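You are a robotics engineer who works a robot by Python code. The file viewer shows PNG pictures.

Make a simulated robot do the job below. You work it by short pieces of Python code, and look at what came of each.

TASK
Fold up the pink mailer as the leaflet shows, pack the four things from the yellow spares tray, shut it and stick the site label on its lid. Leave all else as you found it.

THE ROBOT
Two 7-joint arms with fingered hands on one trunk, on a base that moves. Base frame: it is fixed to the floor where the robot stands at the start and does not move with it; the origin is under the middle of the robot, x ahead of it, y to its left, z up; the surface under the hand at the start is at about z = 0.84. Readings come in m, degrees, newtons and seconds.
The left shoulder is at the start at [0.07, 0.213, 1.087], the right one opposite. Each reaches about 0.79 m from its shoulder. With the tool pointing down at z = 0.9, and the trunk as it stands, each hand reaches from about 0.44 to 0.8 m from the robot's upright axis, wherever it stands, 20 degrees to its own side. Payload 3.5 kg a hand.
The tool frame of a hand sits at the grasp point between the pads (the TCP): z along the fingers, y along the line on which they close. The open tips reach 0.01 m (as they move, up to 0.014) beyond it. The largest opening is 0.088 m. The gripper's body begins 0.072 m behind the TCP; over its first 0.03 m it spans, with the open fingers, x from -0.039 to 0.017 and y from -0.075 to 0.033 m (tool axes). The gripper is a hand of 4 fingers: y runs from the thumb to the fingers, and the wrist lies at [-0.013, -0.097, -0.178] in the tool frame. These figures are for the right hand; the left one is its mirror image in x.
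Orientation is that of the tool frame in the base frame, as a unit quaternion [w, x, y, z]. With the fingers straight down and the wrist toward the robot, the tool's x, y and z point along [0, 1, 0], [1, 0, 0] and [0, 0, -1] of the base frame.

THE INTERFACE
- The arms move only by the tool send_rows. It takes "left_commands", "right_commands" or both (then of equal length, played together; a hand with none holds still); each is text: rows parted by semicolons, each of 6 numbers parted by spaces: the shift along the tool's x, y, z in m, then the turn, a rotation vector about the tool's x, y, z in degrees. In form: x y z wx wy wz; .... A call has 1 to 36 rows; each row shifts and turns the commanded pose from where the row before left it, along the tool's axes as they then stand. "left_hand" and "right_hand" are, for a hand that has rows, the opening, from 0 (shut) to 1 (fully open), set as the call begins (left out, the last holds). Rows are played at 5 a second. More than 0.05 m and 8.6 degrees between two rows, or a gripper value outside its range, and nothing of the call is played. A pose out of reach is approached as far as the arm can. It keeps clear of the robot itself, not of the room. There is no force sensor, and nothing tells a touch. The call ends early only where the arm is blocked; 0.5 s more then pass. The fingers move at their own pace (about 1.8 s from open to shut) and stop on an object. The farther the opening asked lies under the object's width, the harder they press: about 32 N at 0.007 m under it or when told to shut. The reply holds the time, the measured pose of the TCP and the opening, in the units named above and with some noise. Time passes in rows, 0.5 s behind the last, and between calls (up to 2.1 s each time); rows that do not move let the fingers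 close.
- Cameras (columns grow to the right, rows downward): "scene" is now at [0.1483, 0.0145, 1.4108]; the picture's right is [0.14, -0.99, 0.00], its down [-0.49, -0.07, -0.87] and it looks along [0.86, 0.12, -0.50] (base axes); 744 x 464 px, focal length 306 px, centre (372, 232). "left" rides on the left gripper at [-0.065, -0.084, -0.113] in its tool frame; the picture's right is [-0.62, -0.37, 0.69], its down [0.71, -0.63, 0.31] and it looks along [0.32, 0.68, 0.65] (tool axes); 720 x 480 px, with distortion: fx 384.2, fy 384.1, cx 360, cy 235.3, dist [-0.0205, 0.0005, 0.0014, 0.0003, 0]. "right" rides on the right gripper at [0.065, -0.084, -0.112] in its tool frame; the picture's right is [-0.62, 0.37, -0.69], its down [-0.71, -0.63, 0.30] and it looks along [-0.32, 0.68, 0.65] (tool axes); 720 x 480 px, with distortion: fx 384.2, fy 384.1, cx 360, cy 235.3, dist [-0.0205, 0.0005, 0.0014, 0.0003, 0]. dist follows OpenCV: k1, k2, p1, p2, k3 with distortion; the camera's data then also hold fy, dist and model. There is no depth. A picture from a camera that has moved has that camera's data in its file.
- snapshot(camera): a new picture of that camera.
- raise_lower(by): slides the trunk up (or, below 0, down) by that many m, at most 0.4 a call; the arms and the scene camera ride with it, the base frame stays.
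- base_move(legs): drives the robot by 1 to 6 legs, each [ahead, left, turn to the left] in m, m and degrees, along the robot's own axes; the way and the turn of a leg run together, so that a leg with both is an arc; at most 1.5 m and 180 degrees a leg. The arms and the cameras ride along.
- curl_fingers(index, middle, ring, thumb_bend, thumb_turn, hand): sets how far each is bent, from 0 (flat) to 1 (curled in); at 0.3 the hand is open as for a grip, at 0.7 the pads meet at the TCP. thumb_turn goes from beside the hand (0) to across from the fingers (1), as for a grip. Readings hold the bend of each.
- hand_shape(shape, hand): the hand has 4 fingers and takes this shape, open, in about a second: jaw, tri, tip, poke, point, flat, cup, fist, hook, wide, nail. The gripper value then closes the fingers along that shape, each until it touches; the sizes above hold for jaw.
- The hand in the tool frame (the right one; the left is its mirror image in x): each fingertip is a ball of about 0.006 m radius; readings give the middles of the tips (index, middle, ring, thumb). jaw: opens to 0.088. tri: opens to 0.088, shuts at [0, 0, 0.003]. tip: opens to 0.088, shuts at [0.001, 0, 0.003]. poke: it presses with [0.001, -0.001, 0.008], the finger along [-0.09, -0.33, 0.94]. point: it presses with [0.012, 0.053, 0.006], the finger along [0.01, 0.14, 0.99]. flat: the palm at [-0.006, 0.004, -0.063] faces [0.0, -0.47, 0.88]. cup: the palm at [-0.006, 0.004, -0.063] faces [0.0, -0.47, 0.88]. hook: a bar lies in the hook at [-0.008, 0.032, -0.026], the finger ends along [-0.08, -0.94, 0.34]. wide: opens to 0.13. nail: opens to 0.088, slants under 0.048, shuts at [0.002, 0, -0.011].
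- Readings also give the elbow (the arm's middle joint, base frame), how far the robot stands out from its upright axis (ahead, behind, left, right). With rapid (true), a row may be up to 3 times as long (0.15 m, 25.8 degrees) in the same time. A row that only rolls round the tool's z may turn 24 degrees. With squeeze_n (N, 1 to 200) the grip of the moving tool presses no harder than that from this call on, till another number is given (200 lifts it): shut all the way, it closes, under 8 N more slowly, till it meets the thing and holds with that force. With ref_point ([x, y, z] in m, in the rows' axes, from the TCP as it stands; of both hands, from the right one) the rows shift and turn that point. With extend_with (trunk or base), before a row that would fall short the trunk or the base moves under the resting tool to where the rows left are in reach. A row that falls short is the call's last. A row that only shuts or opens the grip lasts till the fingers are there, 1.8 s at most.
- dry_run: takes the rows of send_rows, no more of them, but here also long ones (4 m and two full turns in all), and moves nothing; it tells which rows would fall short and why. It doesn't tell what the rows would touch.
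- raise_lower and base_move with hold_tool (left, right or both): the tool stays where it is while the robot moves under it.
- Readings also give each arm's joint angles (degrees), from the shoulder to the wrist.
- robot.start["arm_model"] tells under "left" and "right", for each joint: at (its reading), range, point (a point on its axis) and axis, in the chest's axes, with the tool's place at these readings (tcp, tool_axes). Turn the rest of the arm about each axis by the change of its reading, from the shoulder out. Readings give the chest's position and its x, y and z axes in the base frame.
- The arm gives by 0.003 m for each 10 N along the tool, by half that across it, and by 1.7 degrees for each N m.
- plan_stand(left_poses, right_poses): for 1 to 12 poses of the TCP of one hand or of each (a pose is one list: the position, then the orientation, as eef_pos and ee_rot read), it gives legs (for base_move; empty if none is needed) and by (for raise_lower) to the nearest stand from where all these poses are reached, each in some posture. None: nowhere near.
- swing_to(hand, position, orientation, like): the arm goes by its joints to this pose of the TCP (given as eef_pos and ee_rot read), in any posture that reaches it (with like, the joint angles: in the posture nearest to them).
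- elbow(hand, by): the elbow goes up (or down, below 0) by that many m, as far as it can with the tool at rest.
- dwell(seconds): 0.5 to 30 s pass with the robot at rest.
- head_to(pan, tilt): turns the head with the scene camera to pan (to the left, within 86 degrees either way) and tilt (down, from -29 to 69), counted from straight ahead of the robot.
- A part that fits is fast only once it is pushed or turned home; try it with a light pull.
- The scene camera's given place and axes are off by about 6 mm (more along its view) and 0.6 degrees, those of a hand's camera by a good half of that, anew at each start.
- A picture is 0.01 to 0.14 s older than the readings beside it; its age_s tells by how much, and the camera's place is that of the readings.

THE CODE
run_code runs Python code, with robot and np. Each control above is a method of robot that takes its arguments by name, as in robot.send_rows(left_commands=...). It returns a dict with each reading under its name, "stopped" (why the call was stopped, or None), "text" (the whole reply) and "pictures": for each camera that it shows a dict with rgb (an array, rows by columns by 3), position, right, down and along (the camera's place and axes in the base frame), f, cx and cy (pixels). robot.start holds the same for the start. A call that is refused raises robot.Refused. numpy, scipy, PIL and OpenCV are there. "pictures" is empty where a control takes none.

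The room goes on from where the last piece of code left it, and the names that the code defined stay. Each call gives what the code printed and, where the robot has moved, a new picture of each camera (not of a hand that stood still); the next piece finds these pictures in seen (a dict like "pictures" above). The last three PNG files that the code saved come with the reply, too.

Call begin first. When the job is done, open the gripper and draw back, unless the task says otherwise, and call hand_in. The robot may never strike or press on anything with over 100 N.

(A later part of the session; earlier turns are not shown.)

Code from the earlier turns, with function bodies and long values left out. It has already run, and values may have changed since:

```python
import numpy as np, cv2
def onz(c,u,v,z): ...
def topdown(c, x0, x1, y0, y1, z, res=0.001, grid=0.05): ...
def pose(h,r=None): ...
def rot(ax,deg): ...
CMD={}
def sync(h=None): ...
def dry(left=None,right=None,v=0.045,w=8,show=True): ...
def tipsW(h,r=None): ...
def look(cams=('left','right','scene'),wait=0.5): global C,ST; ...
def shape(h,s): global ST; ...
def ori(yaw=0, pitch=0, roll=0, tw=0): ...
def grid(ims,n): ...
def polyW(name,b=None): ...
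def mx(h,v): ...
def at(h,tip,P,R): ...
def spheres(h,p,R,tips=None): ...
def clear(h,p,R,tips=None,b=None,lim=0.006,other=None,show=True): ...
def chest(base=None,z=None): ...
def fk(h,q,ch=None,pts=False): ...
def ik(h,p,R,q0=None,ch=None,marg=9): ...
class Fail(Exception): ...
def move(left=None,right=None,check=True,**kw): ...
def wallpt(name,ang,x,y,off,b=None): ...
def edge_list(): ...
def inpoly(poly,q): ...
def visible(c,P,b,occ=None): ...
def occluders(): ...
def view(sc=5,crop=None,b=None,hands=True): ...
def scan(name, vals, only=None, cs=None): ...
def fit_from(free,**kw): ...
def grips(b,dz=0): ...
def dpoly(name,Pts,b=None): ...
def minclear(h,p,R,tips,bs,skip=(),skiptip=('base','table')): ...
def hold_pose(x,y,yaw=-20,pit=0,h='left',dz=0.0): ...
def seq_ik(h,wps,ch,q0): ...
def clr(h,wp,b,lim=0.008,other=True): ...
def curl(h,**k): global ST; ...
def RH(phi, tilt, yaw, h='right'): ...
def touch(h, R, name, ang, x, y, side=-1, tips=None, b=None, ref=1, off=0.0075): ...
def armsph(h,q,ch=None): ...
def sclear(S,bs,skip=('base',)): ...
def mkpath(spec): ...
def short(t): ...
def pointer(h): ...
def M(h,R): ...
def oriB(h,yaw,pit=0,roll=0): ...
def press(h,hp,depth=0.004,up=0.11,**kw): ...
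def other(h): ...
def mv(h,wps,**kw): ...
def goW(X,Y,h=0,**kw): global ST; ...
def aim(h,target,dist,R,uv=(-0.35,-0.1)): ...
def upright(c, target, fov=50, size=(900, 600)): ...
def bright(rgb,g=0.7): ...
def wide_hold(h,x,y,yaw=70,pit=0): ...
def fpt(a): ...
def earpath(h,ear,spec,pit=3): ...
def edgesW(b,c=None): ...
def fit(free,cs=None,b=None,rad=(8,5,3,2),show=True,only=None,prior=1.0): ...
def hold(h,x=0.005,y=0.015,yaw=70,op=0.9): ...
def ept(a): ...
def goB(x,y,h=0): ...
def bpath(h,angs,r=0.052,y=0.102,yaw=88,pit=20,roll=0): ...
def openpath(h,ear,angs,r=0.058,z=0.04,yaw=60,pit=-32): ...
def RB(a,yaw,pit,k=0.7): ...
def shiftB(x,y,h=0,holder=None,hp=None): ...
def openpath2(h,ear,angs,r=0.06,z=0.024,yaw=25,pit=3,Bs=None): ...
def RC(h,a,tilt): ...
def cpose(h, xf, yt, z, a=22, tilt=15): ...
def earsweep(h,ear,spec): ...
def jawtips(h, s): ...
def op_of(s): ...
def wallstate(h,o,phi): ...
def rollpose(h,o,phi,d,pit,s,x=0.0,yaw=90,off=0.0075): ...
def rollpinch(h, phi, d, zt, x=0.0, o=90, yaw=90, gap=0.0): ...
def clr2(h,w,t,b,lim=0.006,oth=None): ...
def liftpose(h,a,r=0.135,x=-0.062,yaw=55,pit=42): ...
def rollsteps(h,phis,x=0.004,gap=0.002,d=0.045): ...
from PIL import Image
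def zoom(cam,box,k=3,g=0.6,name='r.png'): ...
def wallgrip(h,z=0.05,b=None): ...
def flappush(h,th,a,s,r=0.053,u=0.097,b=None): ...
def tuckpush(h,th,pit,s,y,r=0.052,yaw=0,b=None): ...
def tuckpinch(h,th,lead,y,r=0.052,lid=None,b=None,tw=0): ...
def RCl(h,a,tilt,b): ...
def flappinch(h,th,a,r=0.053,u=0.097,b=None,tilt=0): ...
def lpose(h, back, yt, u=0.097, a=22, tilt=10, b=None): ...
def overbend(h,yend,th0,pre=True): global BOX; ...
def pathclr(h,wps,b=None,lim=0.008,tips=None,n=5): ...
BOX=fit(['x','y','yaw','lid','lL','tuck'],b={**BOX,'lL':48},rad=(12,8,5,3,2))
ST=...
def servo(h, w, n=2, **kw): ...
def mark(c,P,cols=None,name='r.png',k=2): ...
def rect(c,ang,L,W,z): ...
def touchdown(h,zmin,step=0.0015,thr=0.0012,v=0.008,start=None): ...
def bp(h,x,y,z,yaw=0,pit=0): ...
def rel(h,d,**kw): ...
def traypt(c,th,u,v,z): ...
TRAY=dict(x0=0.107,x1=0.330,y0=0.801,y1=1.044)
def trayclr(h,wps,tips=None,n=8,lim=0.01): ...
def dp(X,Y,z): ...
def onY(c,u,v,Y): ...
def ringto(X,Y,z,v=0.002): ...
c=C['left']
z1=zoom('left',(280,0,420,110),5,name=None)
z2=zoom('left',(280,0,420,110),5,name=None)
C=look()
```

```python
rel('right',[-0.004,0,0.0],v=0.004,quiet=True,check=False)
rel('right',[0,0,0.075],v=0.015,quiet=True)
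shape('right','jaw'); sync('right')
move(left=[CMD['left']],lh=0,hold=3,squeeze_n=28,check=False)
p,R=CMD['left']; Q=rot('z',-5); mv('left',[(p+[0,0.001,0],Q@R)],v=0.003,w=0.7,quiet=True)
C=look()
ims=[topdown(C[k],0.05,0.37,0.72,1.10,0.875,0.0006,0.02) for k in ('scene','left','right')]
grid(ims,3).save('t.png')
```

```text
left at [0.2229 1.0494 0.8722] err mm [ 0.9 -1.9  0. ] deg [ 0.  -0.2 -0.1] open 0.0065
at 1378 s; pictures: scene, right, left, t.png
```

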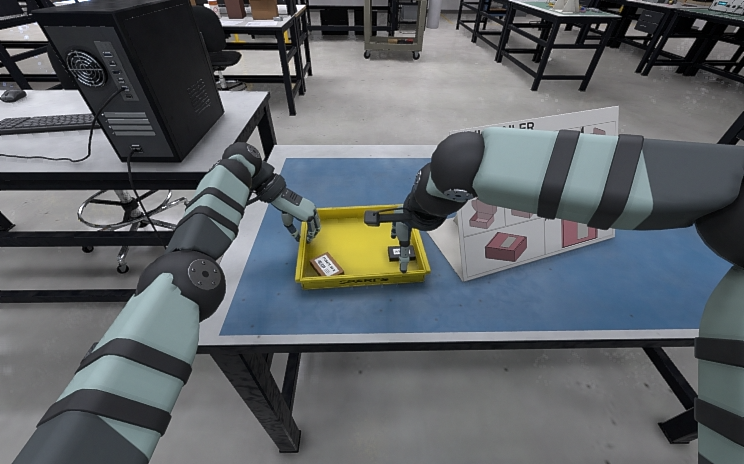

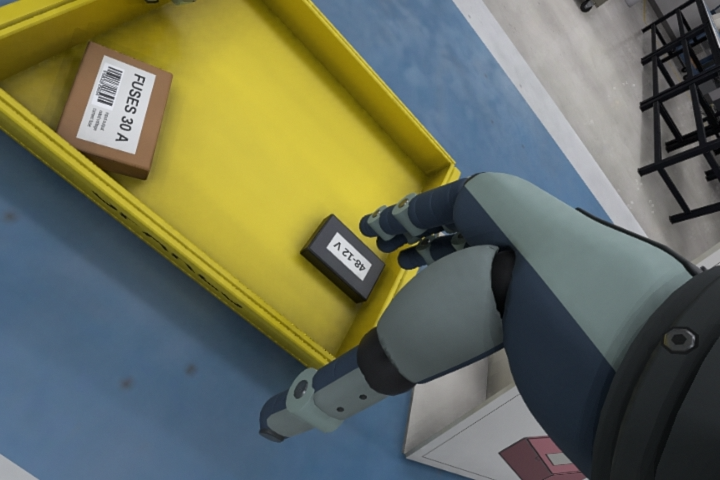

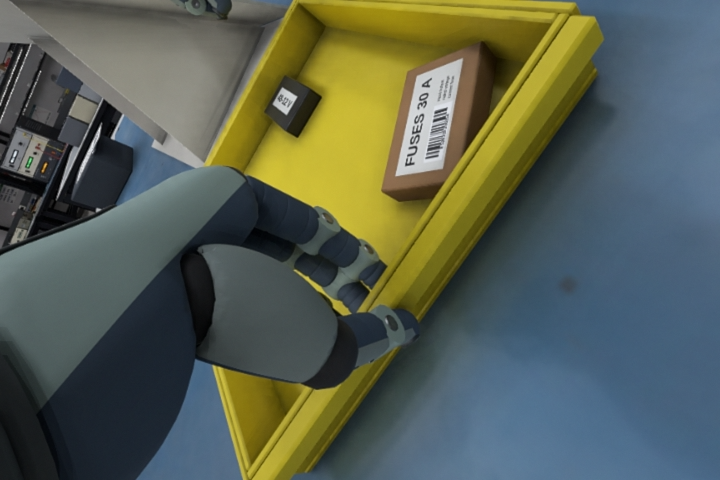

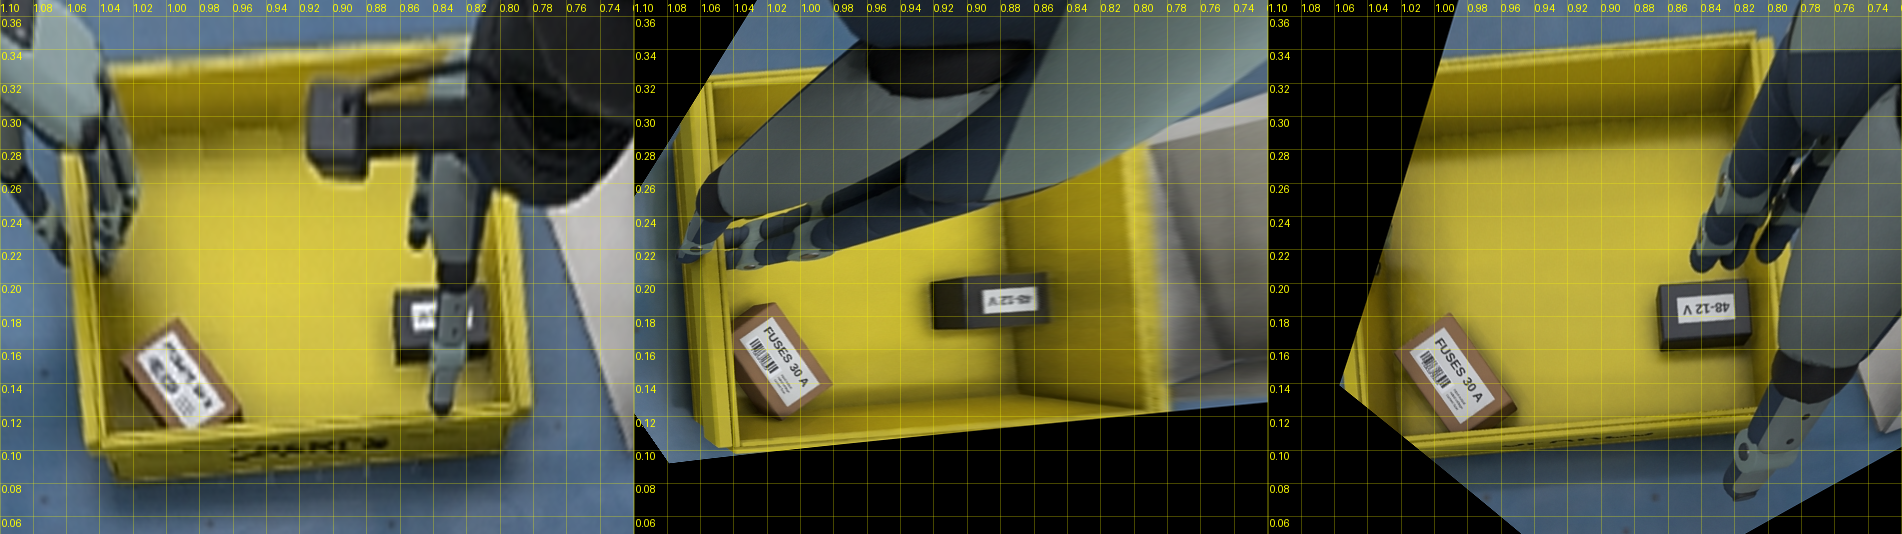

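```python
TRAY.update(x0=0.121,y0=0.803)
wr=[(np.array([0.117,0.862,0.925]),ori(4,0)),(np.array([0.117,0.862,0.872]),ori(4,0))]
mv('right',wr[:1],v=0.015,rh=op_of(0.045),hold=3,quiet=True)
print(trayclr('right',wr[1:]))
mv('right',wr[1:],v=0.01,quiet=True)
move(right=[CMD['right']],rh=0,hold=6,squeeze_n=10,check=False)
move(right=[(np.array([0.102,0.862,0.872]),ori(0,0))],v=0.003,w=1)
move(right=[CMD['right']],left=[CMD['left']],rh=op_of(0.045),lh=op_of(0.05),hold=6,check=False,quiet=True)
move(right=[(CMD['right'][0]+[0,0,0.06],CMD['right'][1])],left=[(CMD['left'][0]+[0,0,0.06],CMD['left'][1])],v=0.012,quiet=True)
move(right=[(np.array([0.14,0.80,0.935]),ori(0,0))],left=[(np.array([0.146,0.995,0.93]),ori(-58,0))],lh=op_of(0.068),rh=op_of(0.062),v=0.02,quiet=True)
C=look()
ims=[topdown(C[k],0.08,0.25,0.78,1.07,0.858,0.0003,0.02) for k in ('left','right')]
grid(ims,1).save('t.png');print(C['left']['position'],C['right']['position'])
```

```text
{}
right at [0.1178 0.8615 0.8713] err mm [ 0.8 -0.5 -0.7] deg [0.5 0.  0.1] open 0.0021
right at [0.1036 0.8648 0.8735] err mm [1.6 2.8 1.5] deg [ 0.6 -0.3  0.1] open 0.0022
Traceback (most recent call last):
  File "code211", line 9, in <module>
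    move(right=[(CMD['right'][0]+[0,0,0.06],CMD['right'][1])],left=[(CMD['left'][0]+[0,0,0.06],CMD['left'][1])],v=0.012,quiet=True)
    ~~~~^^^^^^^^^^^^^^^^^^^^^^^^^^^^^^^^^^^^^^^^^^^^^^^^^^^^^^^^^^^^^^^^^^^^^^^^^^^^^^^^^^^^^^^^^^^^^^^^^^^^^^^^^^^^^^^^^^^^^^^^^^^
  File "code23", line 27, in move
    if 'every row is in reach' not in r['text']: raise Fail(r['text'][:500])
                                                 ^^^^^^^^^^^^^^^^^^^^^^^^^^^
Fail: left hand would fall short: row 1 (row 1: the arm is stretched; short by 0.01 m and 0.0 degrees; the last pose is in reach with the trunk moved by 0.05 m; with extend_with the robot looks for a place from which the rows are in reach)
left fingertips at the last pose, as now bent (base frame): [[1.71, 0.199, 0.928], [1.706, 0.186, 0.927], [1.703, 0.172, 0.931], [1.758, 0.181, 0.929]]
right fingertips at the last pose, as now bent (base frame): [[1.563, 0.311, 0.93], [1.548, 0.313, 0.93], [1.535,
at 1388 s; pictures: scene, right, left
```

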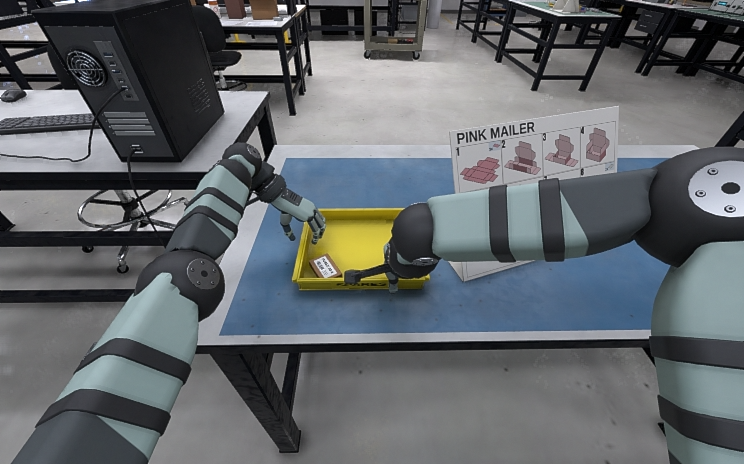

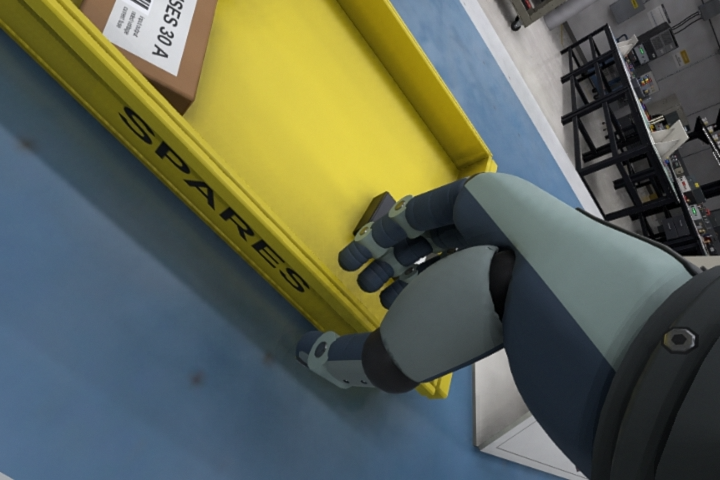

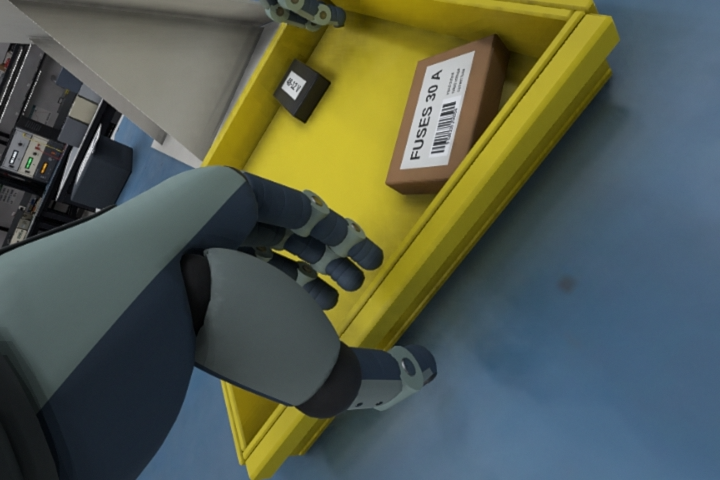

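```python
TRAY.update(x0=0.107,y0=0.801)
wl=[(CMD['left'][0]+[-0.03,0,0.03],rot('z',6)@CMD['left'][1]),(CMD['left'][0]+[-0.05,0,0.06],rot('z',14)@CMD['left'][1])]
print(trayclr('left',wl))
move(right=[(CMD['right'][0]+[0,0,0.03],CMD['right'][1]),(CMD['right'][0]+[0,0,0.06],CMD['right'][1])],left=wl,v=0.012,quiet=True)
wr=[(np.array([0.14,0.80,0.935]),ori(0,0))]; wl=[(np.array([0.146,0.995,0.93]),ori(-58,0))]
print(trayclr('right',wr),trayclr('left',wl))
move(right=wr,left=wl,lh=op_of(0.068),rh=op_of(0.062),v=0.02,quiet=True)
C=look()
ims=[topdown(C[k],0.08,0.25,0.78,1.07,0.858,0.0003,0.02) for k in ('left','right')]
grid(ims,1).save('t.png');print(C['left']['position'],C['right']['position'])
```

```text
{}
{'palm/leaflet': 27, 'f2/leaflet': 30} {}
[0.0496 1.0292 1.0398] [0.049  0.8669 1.057 ]
at 1393 s; pictures: scene, right, left, t.png
```

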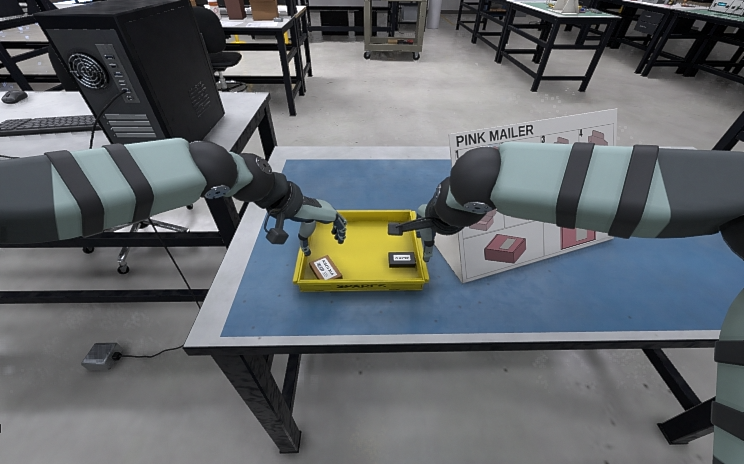

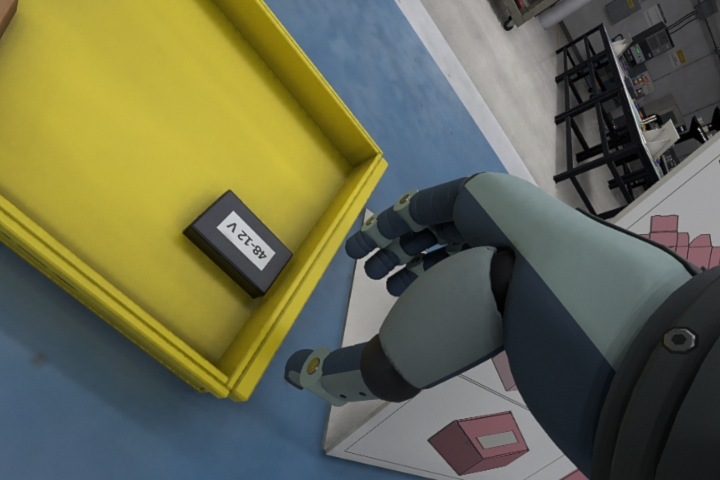

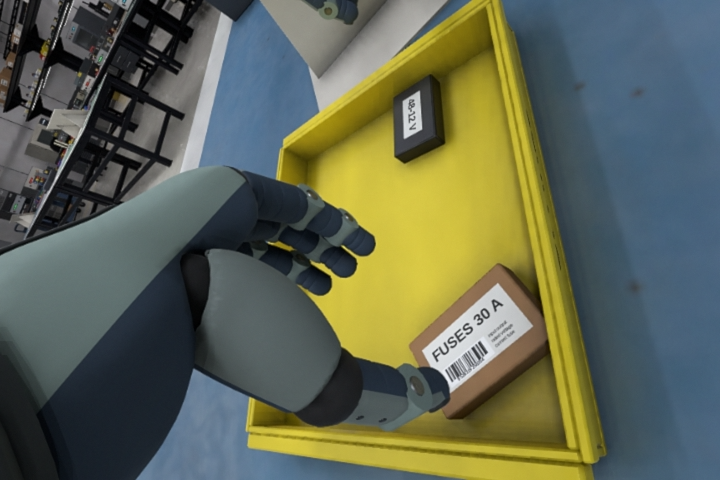

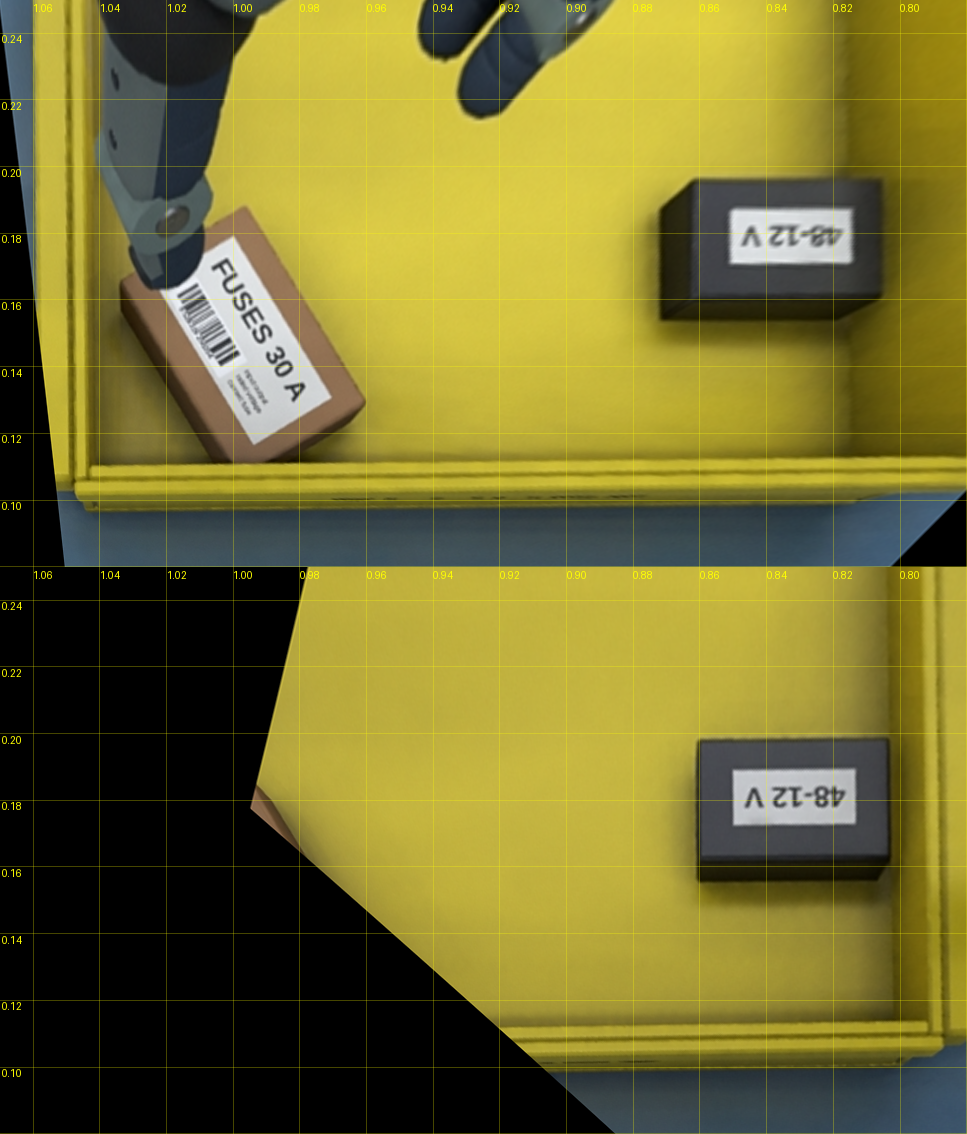

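```python
for h,sep,y in (('right',0.048,-0.05),('right',0.056,-0.05),('left',0.056,0.05),('left',0.064,0.05)):
  for x in (-0.03,-0.036,-0.042):
    for pit in (0,-5):
        w=bp(h,x,y,0.0115,0,pit)
        print(h,sep,x,pit,{'%s/%s'%k:round(v*1000) for k,v in clear(h,*w,tips=jawtips(h,sep),b=BOX,lim=0.012,show=False).items() if k[1] not in('base','table')})
```

```text
right 0.048 -0.03 0 {'thumb/F': 5}
right 0.048 -0.03 -5 {'thumb/F': 9}
right 0.048 -0.036 0 {'thumb/F': -1}
right 0.048 -0.036 -5 {'thumb/F': 3}
right 0.048 -0.042 0 {'thumb/F': -7}
right 0.048 -0.042 -5 {'thumb/F': -3}
right 0.056 -0.03 0 {'thumb/F': 3}
right 0.056 -0.03 -5 {'thumb/F': 7}
right 0.056 -0.036 0 {'thumb/F': -3}
right 0.056 -0.036 -5 {'thumb/F': 1}
right 0.056 -0.042 0 {'thumb/F': -9}
right 0.056 -0.042 -5 {'thumb/F': -5}
left 0.056 -0.03 0 {'thumb/F': 3}
left 0.056 -0.03 -5 {'thumb/F': 7}
left 0.056 -0.036 0 {'thumb/F': -3}
left 0.056 -0.036 -5 {'thumb/F': 1}
left 0.056 -0.042 0 {'thumb/F': -9}
left 0.056 -0.042 -5 {'thumb/F': -5}
left 0.064 -0.03 0 {'thumb/F': 1}
left 0.064 -0.03 -5 {'thumb/F': 5}
left 0.064 -0.036 0 {'thumb/F': -5}
left 0.064 -0.036 -5 {'thumb/F': -1}
left 0.064 -0.042 0 {'thumb/F': -11}
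left 0.064 -0.042 -5 {'thumb/F': -7}
at 1393 s; pictures: none, as the robot has not moved
```

```python
gr=(np.array([0.179,0.838,0.856]),ori(0,0))
wr=[(gr[0]+[0,0,0.07],gr[1]),(gr[0]+[0,0,0.025],gr[1]),gr]
print(trayclr('right',wr),pathclr('right',wr,lim=0.02))
mv('right',wr[:1],v=0.015,quiet=True)
servo('right',wr[1],v=0.01)
rel('right',[0,0,-0.018],v=0.006,quiet=True)
e=pose('right')[0]-gr[0]; rel('right',-e,v=0.003,quiet=True); print(tipsW('right'))
C=look(); zoom('left',(330,20,510,200),4,name='t.png')
```

```text
{'f2/right': 7, 'f0/floor': 2, 'f1/floor': 2, 'thumb/floor': 3, 'f0/table': 5, 'f1/table': 5, 'f2/floor': 6, 'thumb/table': 5, 'f2/table': 9} {'f0/table': 4, 'f1/table': 4, 'thumb/table': 4, 'f2/table': 8}
right err [-0.3  0.1  0.1]
[[0.2101 0.8428 0.8524]
 [0.2101 0.8286 0.8525]
 [0.2096 0.8156 0.8562]
 [0.1473 0.8382 0.8533]]
at 1399 s; pictures: scene, right, t.png
```

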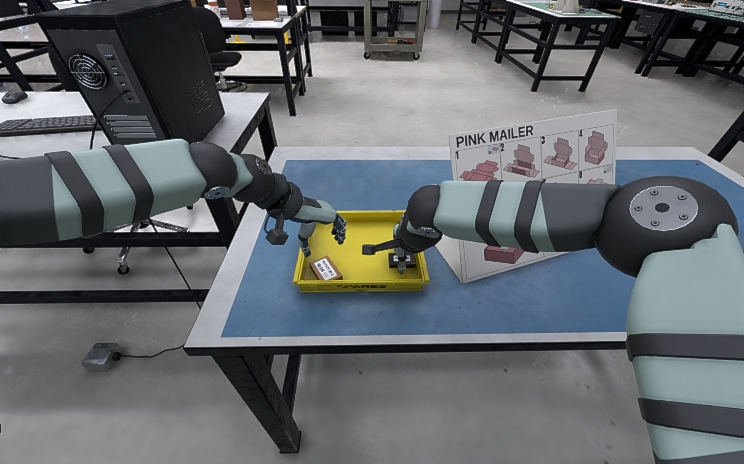

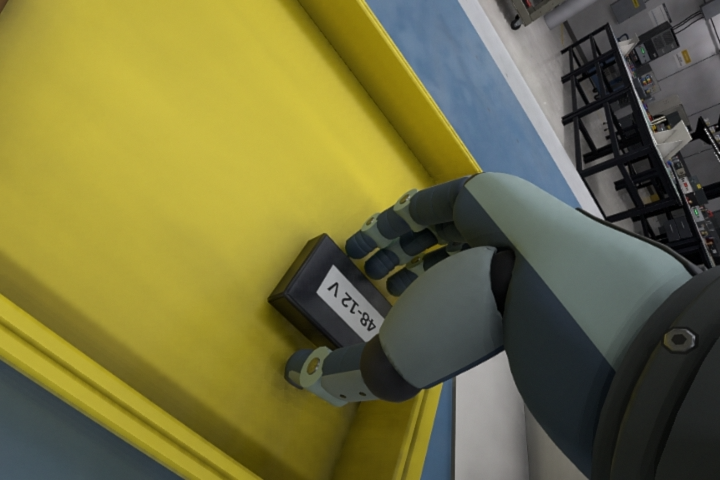

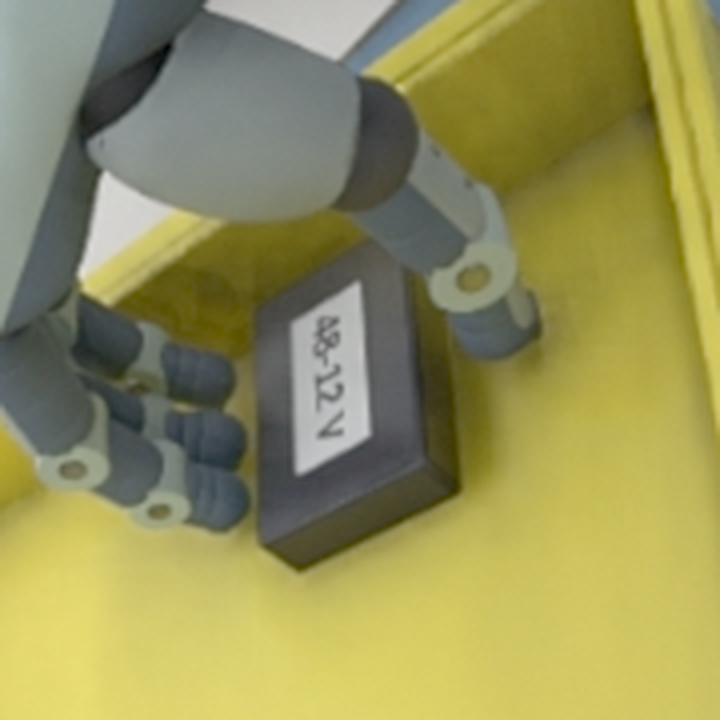

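```python
move(right=[CMD['right']],rh=0,hold=7,squeeze_n=12,check=False); print(ST['right_fingertips'])
rel('right',[0,0.004,0.02],v=0.005,quiet=True); rel('right',[0,0.004,0.055],v=0.012,quiet=True)
wr=[(np.array([0.07,0.80,0.97]),ori(10,0))]; print(trayclr('right',wr))
mv('right',wr,v=0.015,w=3); 
gl=(np.array([0.1437,0.9927,0.8565]),ori(-58.3,0))
wl=[(gl[0]+[0,0,0.06],gl[1]),(gl[0]+[0,0,0.032],gl[1]),gl]
print(trayclr('left',wl))
servo('left',wl[1],v=0.01)
C=look(); print(tipsW('left'))
mark(C['left'],[t-[0,0,t[2]-0.858] for t in tipsW('left')],name='t.png')
```

```text
right at [0.1792 0.8386 0.8555] err mm [0.4 0.7 0.6] deg [ 0.2 -0.1 -0.1] open 0.0315
[[0.0049, 0.0209, 0.003], [-0.0089, 0.0202, 0.0036], [-0.0238, 0.0209, -0.0003], [0.0001, -0.0225, 0.0022]]
{}
left at [0.1482 0.9938 0.929 ] err mm [ 2.2 -1.2 -1. ] deg [-0.1  0.   0.1] open 0.0554
right at [0.0687 0.8002 0.9722] err mm [-1.3  0.2  2.2] deg [ 0.2  0.  -0.1] open 0.031
{'f0/floor': 2, 'f0/table': 5, 'f1/floor': 2, 'f1/table': 5, 'thumb/front': 9, 'thumb/floor': 4, 'f2/floor': 6, 'f2/table': 9, 'thumb/table': 6}
left err [-0.   1.4 -0.6]
[[0.1572 0.9618 0.8843]
 [0.1681 0.9702 0.8842]
 [0.1815 0.9776 0.8881]
 [0.1261 1.0232 0.8864]]
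at 1410 s; pictures: scene, right, left, t.png
```

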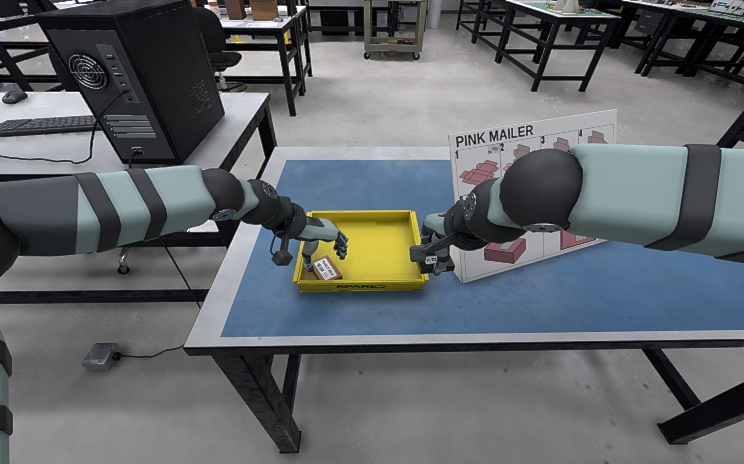

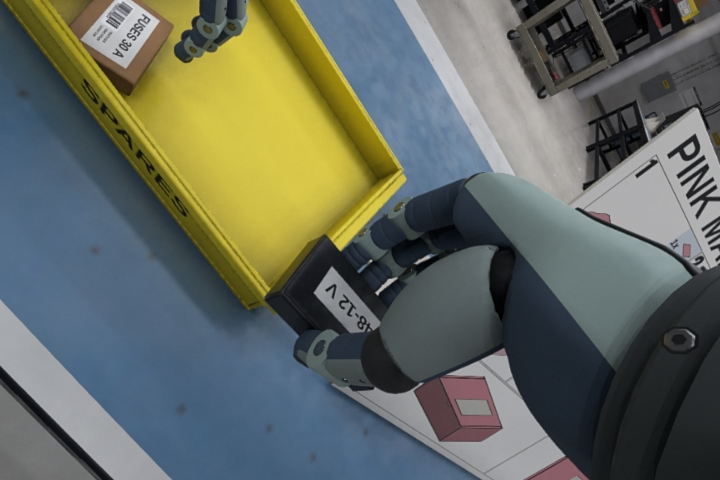

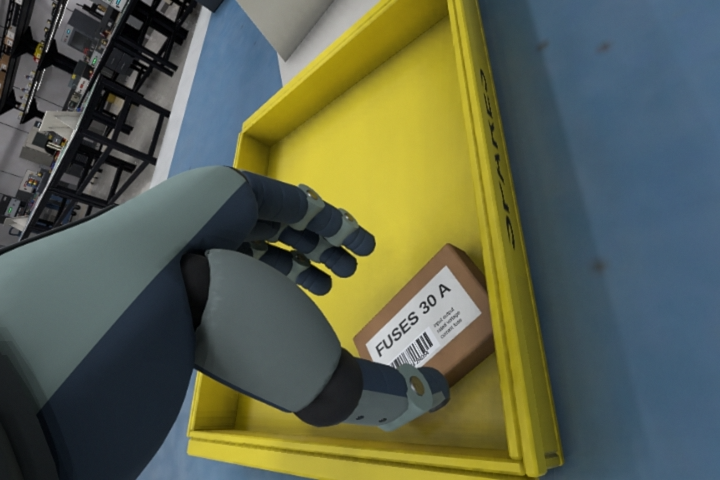

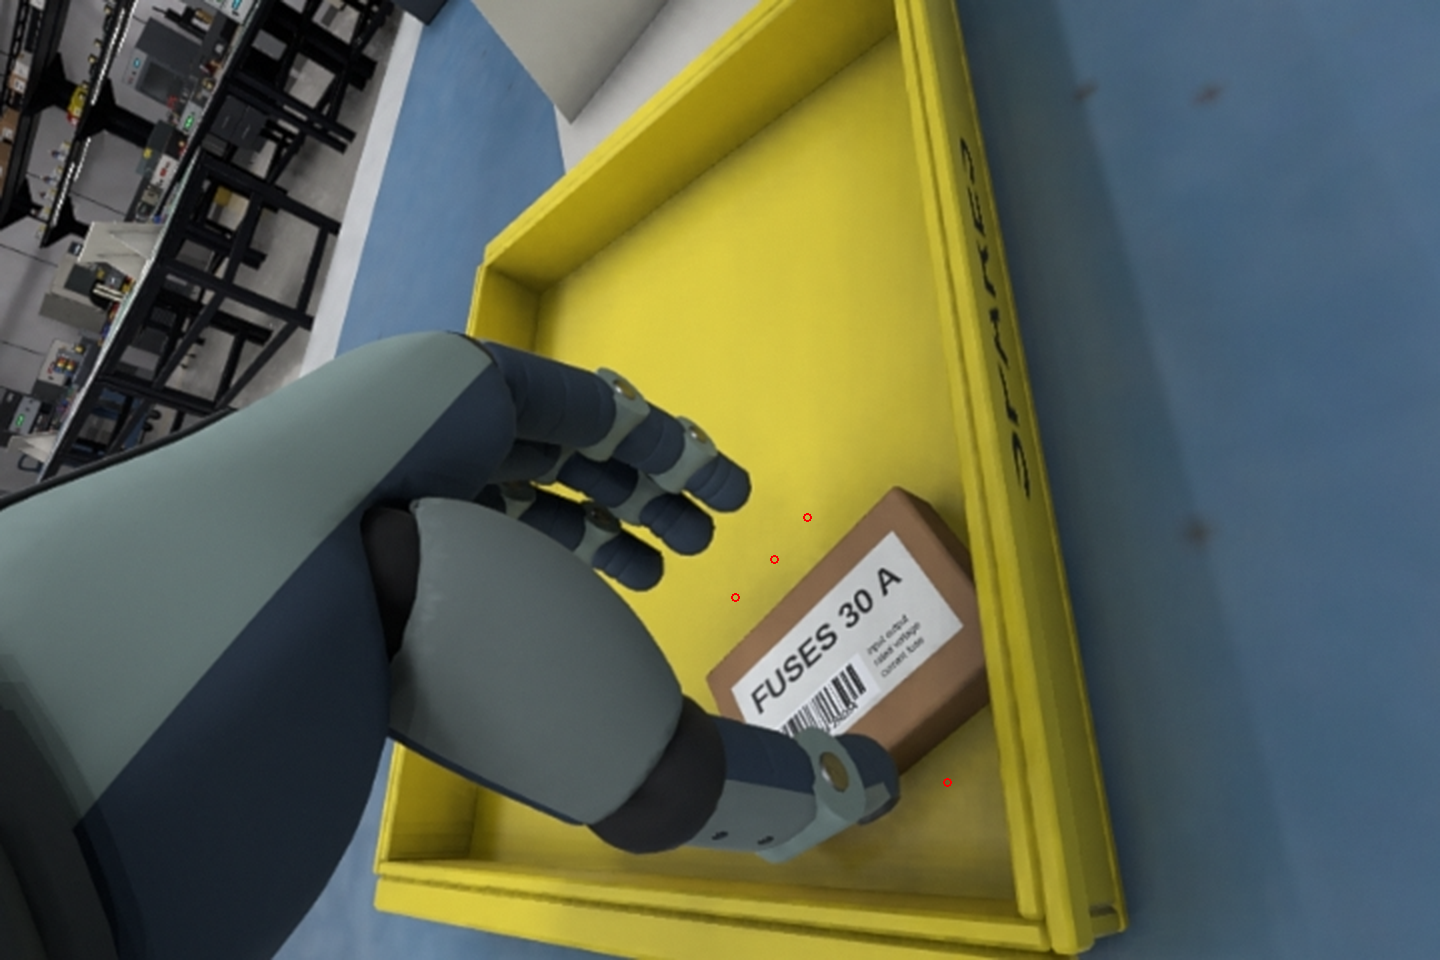

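```python
rel('left',[0,0,-0.024],v=0.006,quiet=True)
e=pose('left')[0]-gl[0]; rel('left',[0,0,-e[2]],v=0.003,quiet=True); print(tipsW('left'))
C=look(('left',)); a0=Image.fromarray(C['left']['rgb'])
move(left=[CMD['left']],lh=0,hold=7,squeeze_n=12,check=False); print(ST['left_fingertips'])
rel('left',[0.006,-0.003,0.01],v=0.003,quiet=True); rel('left',[0.006,-0.003,0.06],v=0.01,quiet=True)
wl=[(np.array([0.06,1.08,0.99]),ori(-25,0))]; print(trayclr('left',wl))
mv('left',wl,v=0.015,w=4)
mv('right',[(np.array([0.04,0.78,0.99]),ori(20,0))],v=0.015,w=3)
C=look(); a0.save('t.png')
```

```text
[[0.1578 0.9619 0.8532]
 [0.1687 0.9703 0.8531]
 [0.1821 0.9777 0.857 ]
 [0.1267 1.0233 0.8553]]
left at [0.1447 0.9942 0.8572] err mm [ 1.8  0.1 -0.9] deg [ 0.1  0.2 -0.1] open 0.0381
[[-0.0044, 0.0252, 0.0041], [0.0085, 0.0248, 0.004], [0.0226, 0.0251, -0.0007], [0.0007, -0.0272, 0.0029]]
{}
left at [0.0596 1.08   0.9902] err mm [-0.4  0.   0.2] deg [ 0.1 -0.1 -0.2] open 0.0376
right at [0.0688 0.8006 0.9706] err mm [-1.2  0.6  0.6] deg [ 0.2  0.  -0.1] open 0.0308
left at [0.0597 1.0798 0.9905] err mm [-0.3 -0.2  0.5] deg [ 0.1 -0.   0.3] open 0.0376
right at [0.0391 0.7811 0.9912] err mm [-0.9  1.1  1.2] deg [ 0.2 -0.2 -0.1] open 0.0308
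at 1422 s; pictures: scene, right, left, t.png
```

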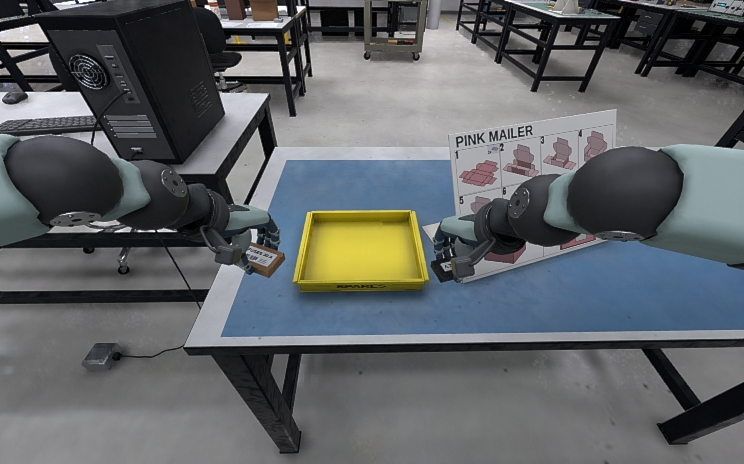

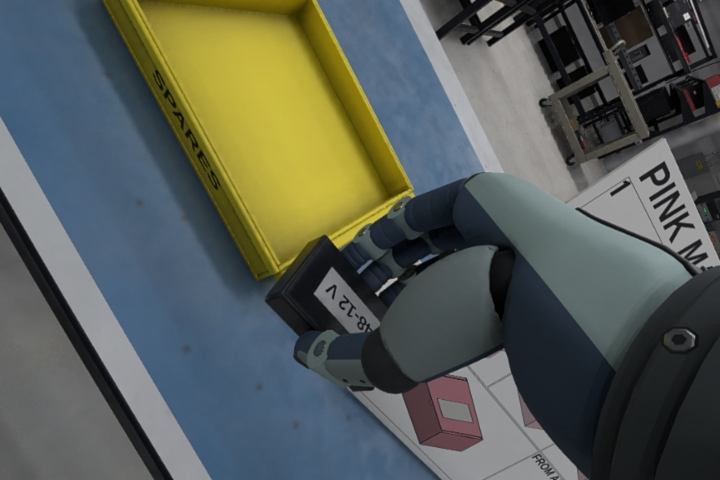

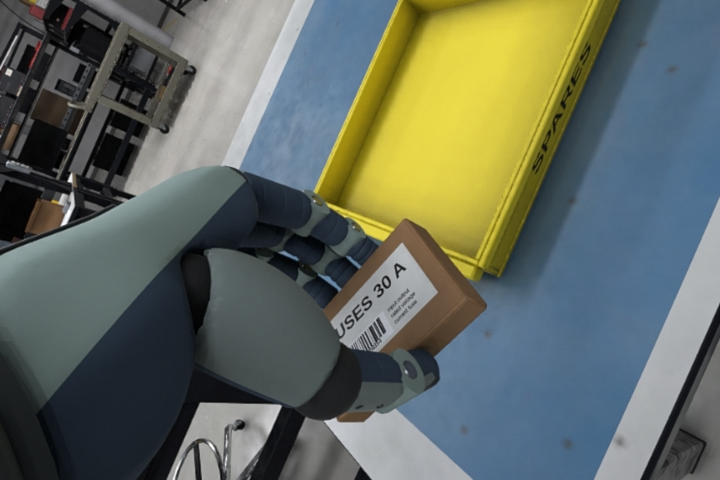

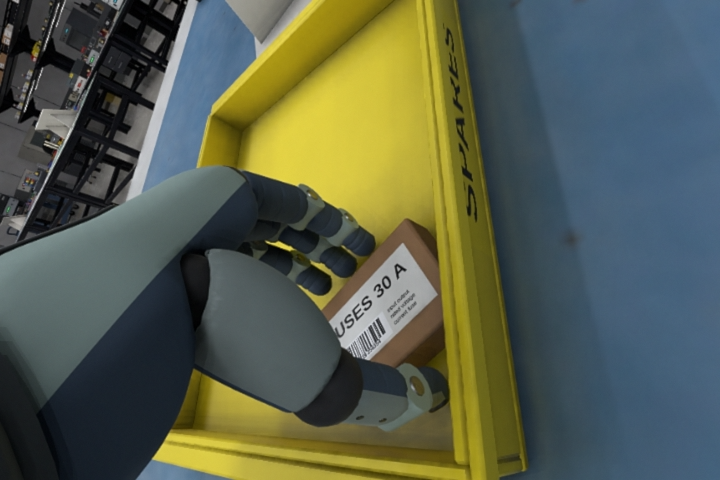

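```python
goW(-0.45,0.90,0)
goW(-0.45,0.50,0)
print(ST['left_opening'],ST['right_opening'])
C=look()
zoom('scene',(250,90,500,290),5,g=0.9,name='t.png')
```

```text
base None [1.6738, 0.8759, -97.4]
baseW [-0.4508  0.9016  0.3   ]
base None [1.2749, 0.9344, -98.4]
baseW [-0.4553  0.4984 -0.7   ]
0.0388 0.0308
at 1429 s; pictures: scene, right, left, t.png
```

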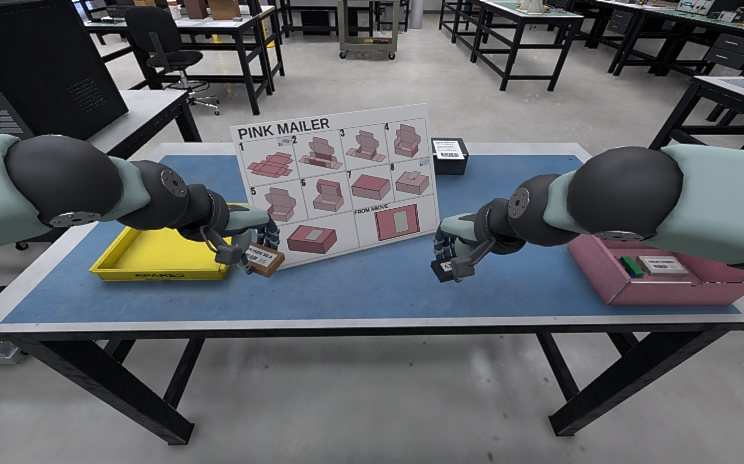

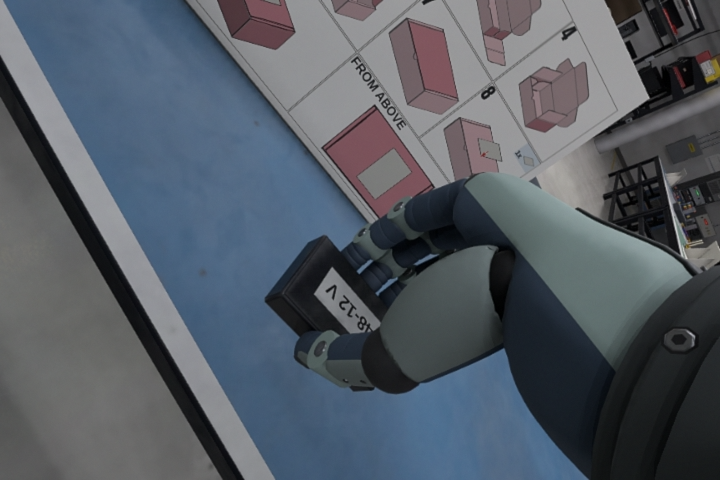

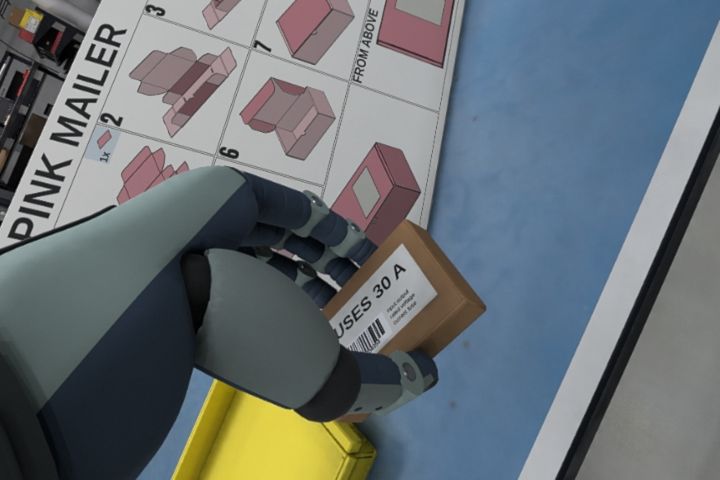

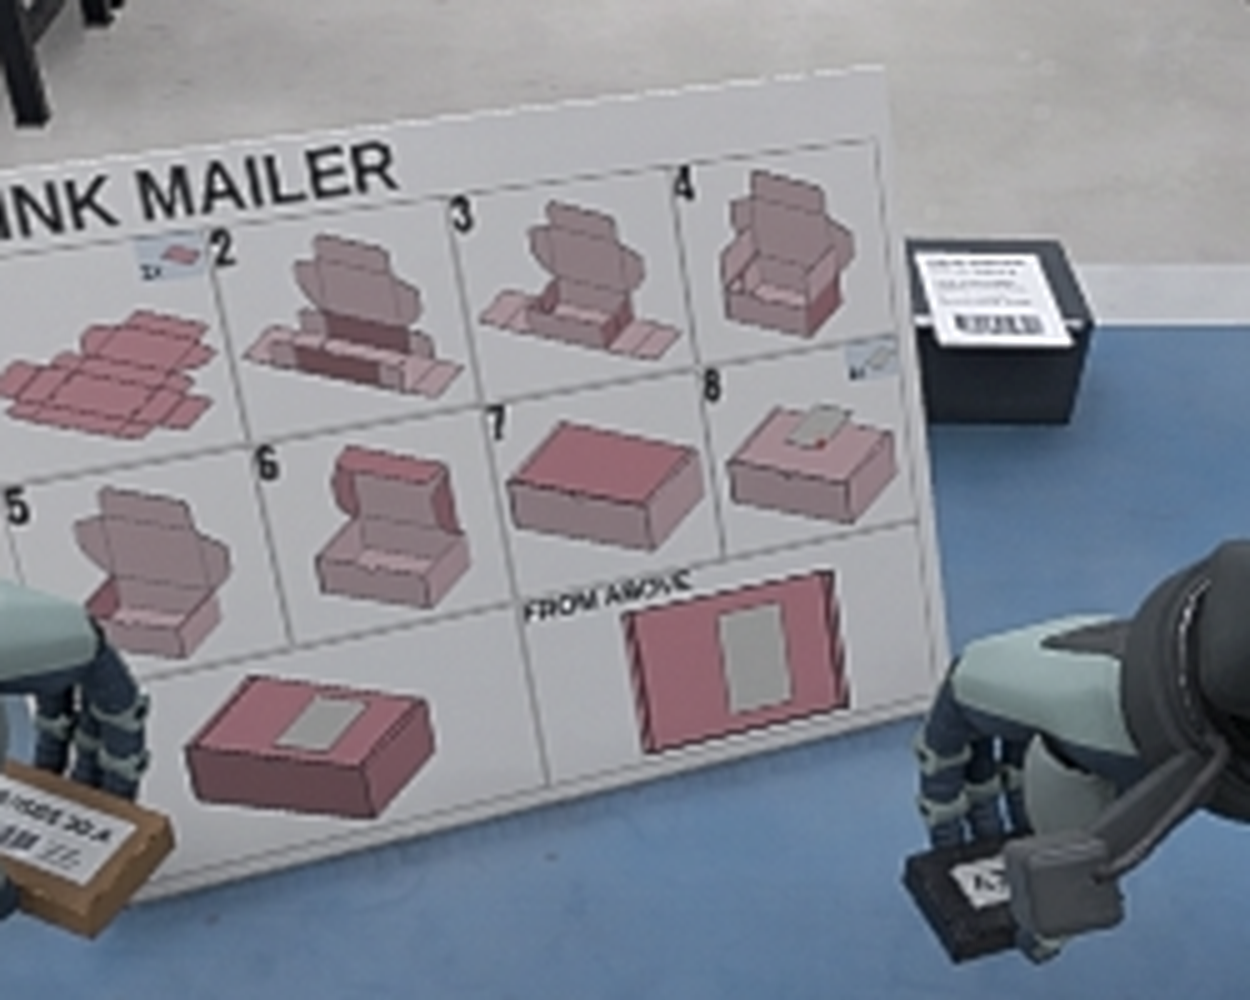

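```python
goW(-0.44,-0.10,0)
C=look(); b=fit(['x','y','yaw']); BOX.update({k:b[k] for k in ['x','y','yaw']})
ims=[topdown(C[k],0.03,0.20,-0.23,0.03,0.857,0.0004,0.02) for k in ('left','right')]
grid(ims,2).save('t.png')
wl=[bp('left',-0.075,0.10,0.14,-15),bp('left',-0.035,-0.02,0.13,-8),bp('left',-0.005,-0.056,0.115,-4),bp('left',0.005,-0.056,0.075,-4),bp('left',0.019,-0.056,0.05,-4),bp('left',0.019,-0.056,0.024,-4)]
print(pathclr('left',wl,lim=0.015), dry(left=wl,show=False)['text'][:200])
wr=[bp('right',-0.06,-0.05,0.14,15),bp('right',-0.025,0.055,0.12,5),bp('right',-0.02,0.06,0.06,0),bp('right',-0.031,0.06,0.03,0),bp('right',-0.031,0.06,0.012,0)]
print(pathclr('right',wr,lim=0.015), dry(right=wr,show=False)['text'][:200])
```

```text
base None [0.6744, 0.9942, -97.0]
baseW [-0.4341 -0.1047  0.7   ]
fit {'x': 0.1104, 'y': -0.1009, 'yaw': -0.3} n [323, 320, 573] med 0.48
{'cam/other': -40, 'wrist/other': 10, 'f1/B': 11, 'f1/lid': 13, 'f2/lid': 15, 'f2/B': 13, 'f0/base': 14, 'f1/base': 14, 'thumb/base': 14} every row is in reach
left fingertips at the last pose, as now bent (base frame): [[0.537, 0.42, 0.865], [0.552, 0.416, 0.864], [0.565, 0.413, 0.868], [0.555, 0.47, 0.866]]
{'cam/other': 5, 'thumb/F': 4, 'f0/base': 2, 'f1/base': 1, 'thumb/base': 3, 'f1/table': 4, 'f2/base': 5, 'f0/table': 4, 'f2/table': 7, 'thumb/table': 5} every row is in reach
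right fingertips at the last pose, as now bent (base frame): [[0.671, 0.455, 0.853], [0.656, 0.457, 0.852], [0.642, 0.459, 0.856], [0.671, 0.5, 0.854]]
at 1434 s; pictures: scene, right, left, t.png
```

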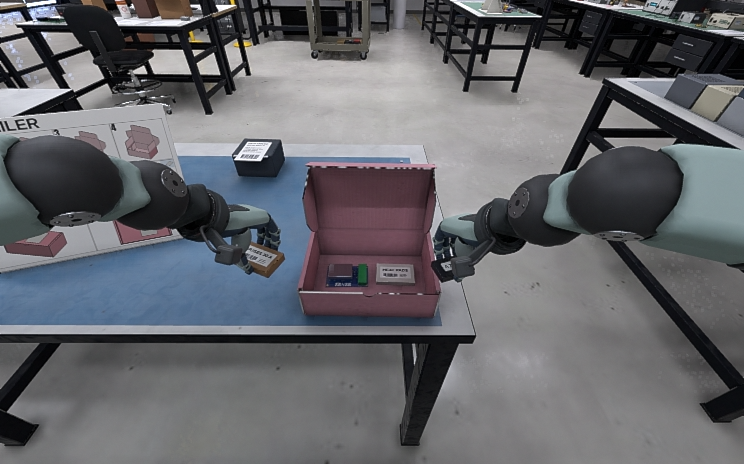

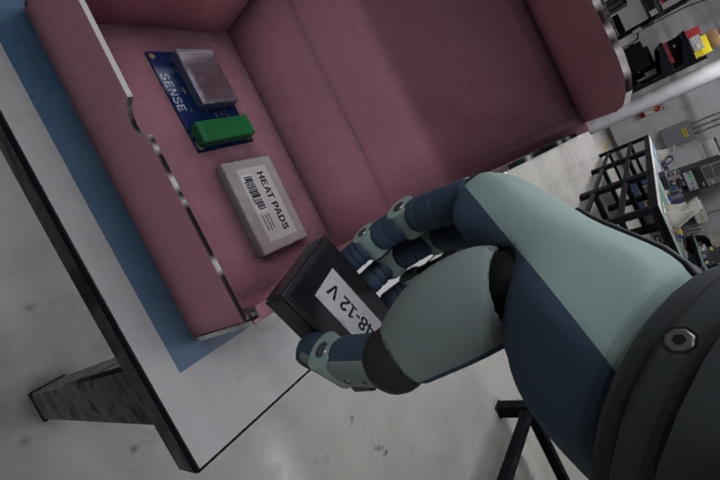

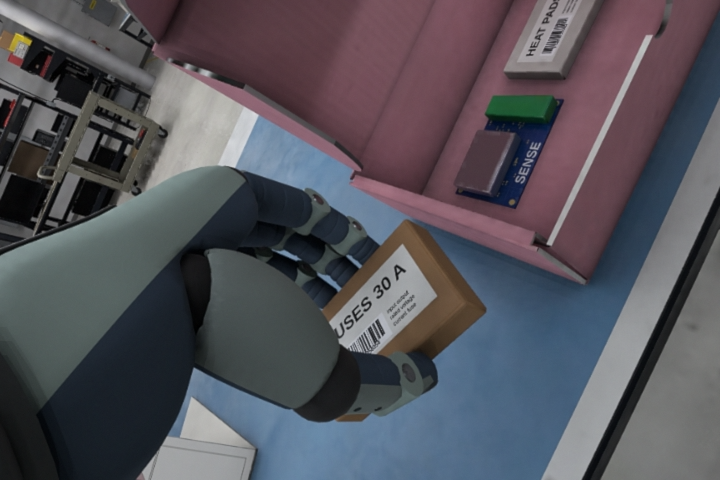

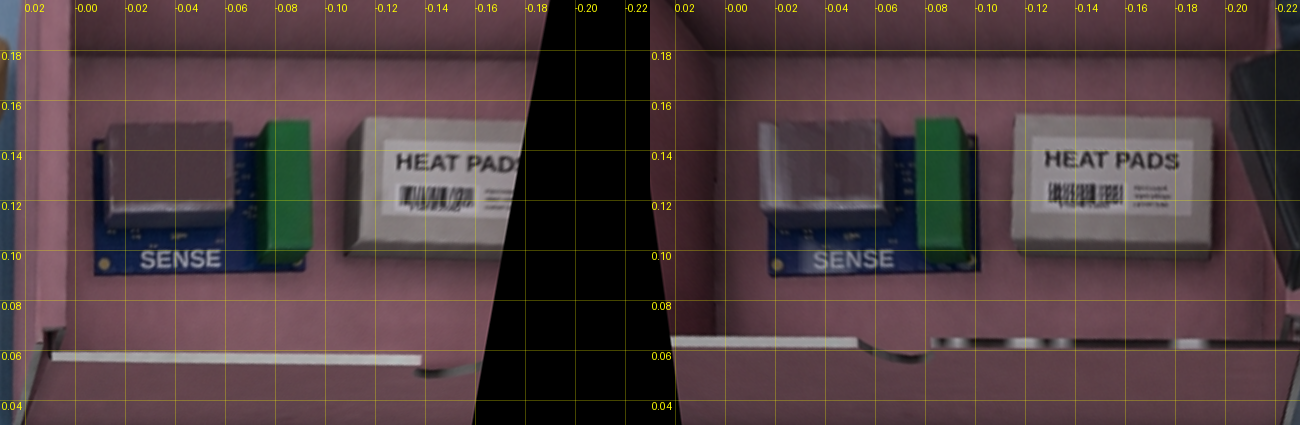

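```python
mv('right',[bp('right',-0.08,-0.24,0.15,20)],v=0.02,quiet=True)
wl=[bp('left',-0.075,0.10,0.14,-15),bp('left',-0.035,-0.03,0.13,-6),bp('left',-0.005,-0.058,0.115,0),bp('left',0.005,-0.058,0.075,0),bp('left',0.018,-0.058,0.05,0),bp('left',0.018,-0.058,0.034,0)]
print(pathclr('left',wl,lim=0.015))
mv('left',wl[:2],v=0.018,w=3,quiet=True); mv('left',wl[2:],v=0.01,w=3)
e=pose('left')[0]-CMD['left'][0]
C=look(('left',)); a0=Image.fromarray(C['left']['rgb'])
mv('left',[(bp('left',0.018,-0.058,0.0255,0)[0]-e,CMD['left'][1])],v=0.003)
C=look(); grid([a0,Image.fromarray(C['left']['rgb'])],2).save('t.png')
```

```text
{'f1/B': 14, 'f1/lid': 15}
left at [ 0.1282 -0.1587  0.8788] err mm [0.1 0.3 0.3] deg [-0.   0.1 -0.3] open 0.0381
right at [ 0.0303 -0.3406  0.9946] err mm [ 1.2 -0.2  0.1] deg [-0.1 -0.   0.3] open 0.0302
left at [ 0.1283 -0.159   0.8699] err mm [0.3 0.3 0.2] deg [-0.   0.1 -0.3] open 0.0381
right at [ 0.0303 -0.3406  0.9945] err mm [ 1.2 -0.2  0. ] deg [-0.1 -0.   0.3] open 0.0308
at 1445 s; pictures: scene, right, left, t.png
```

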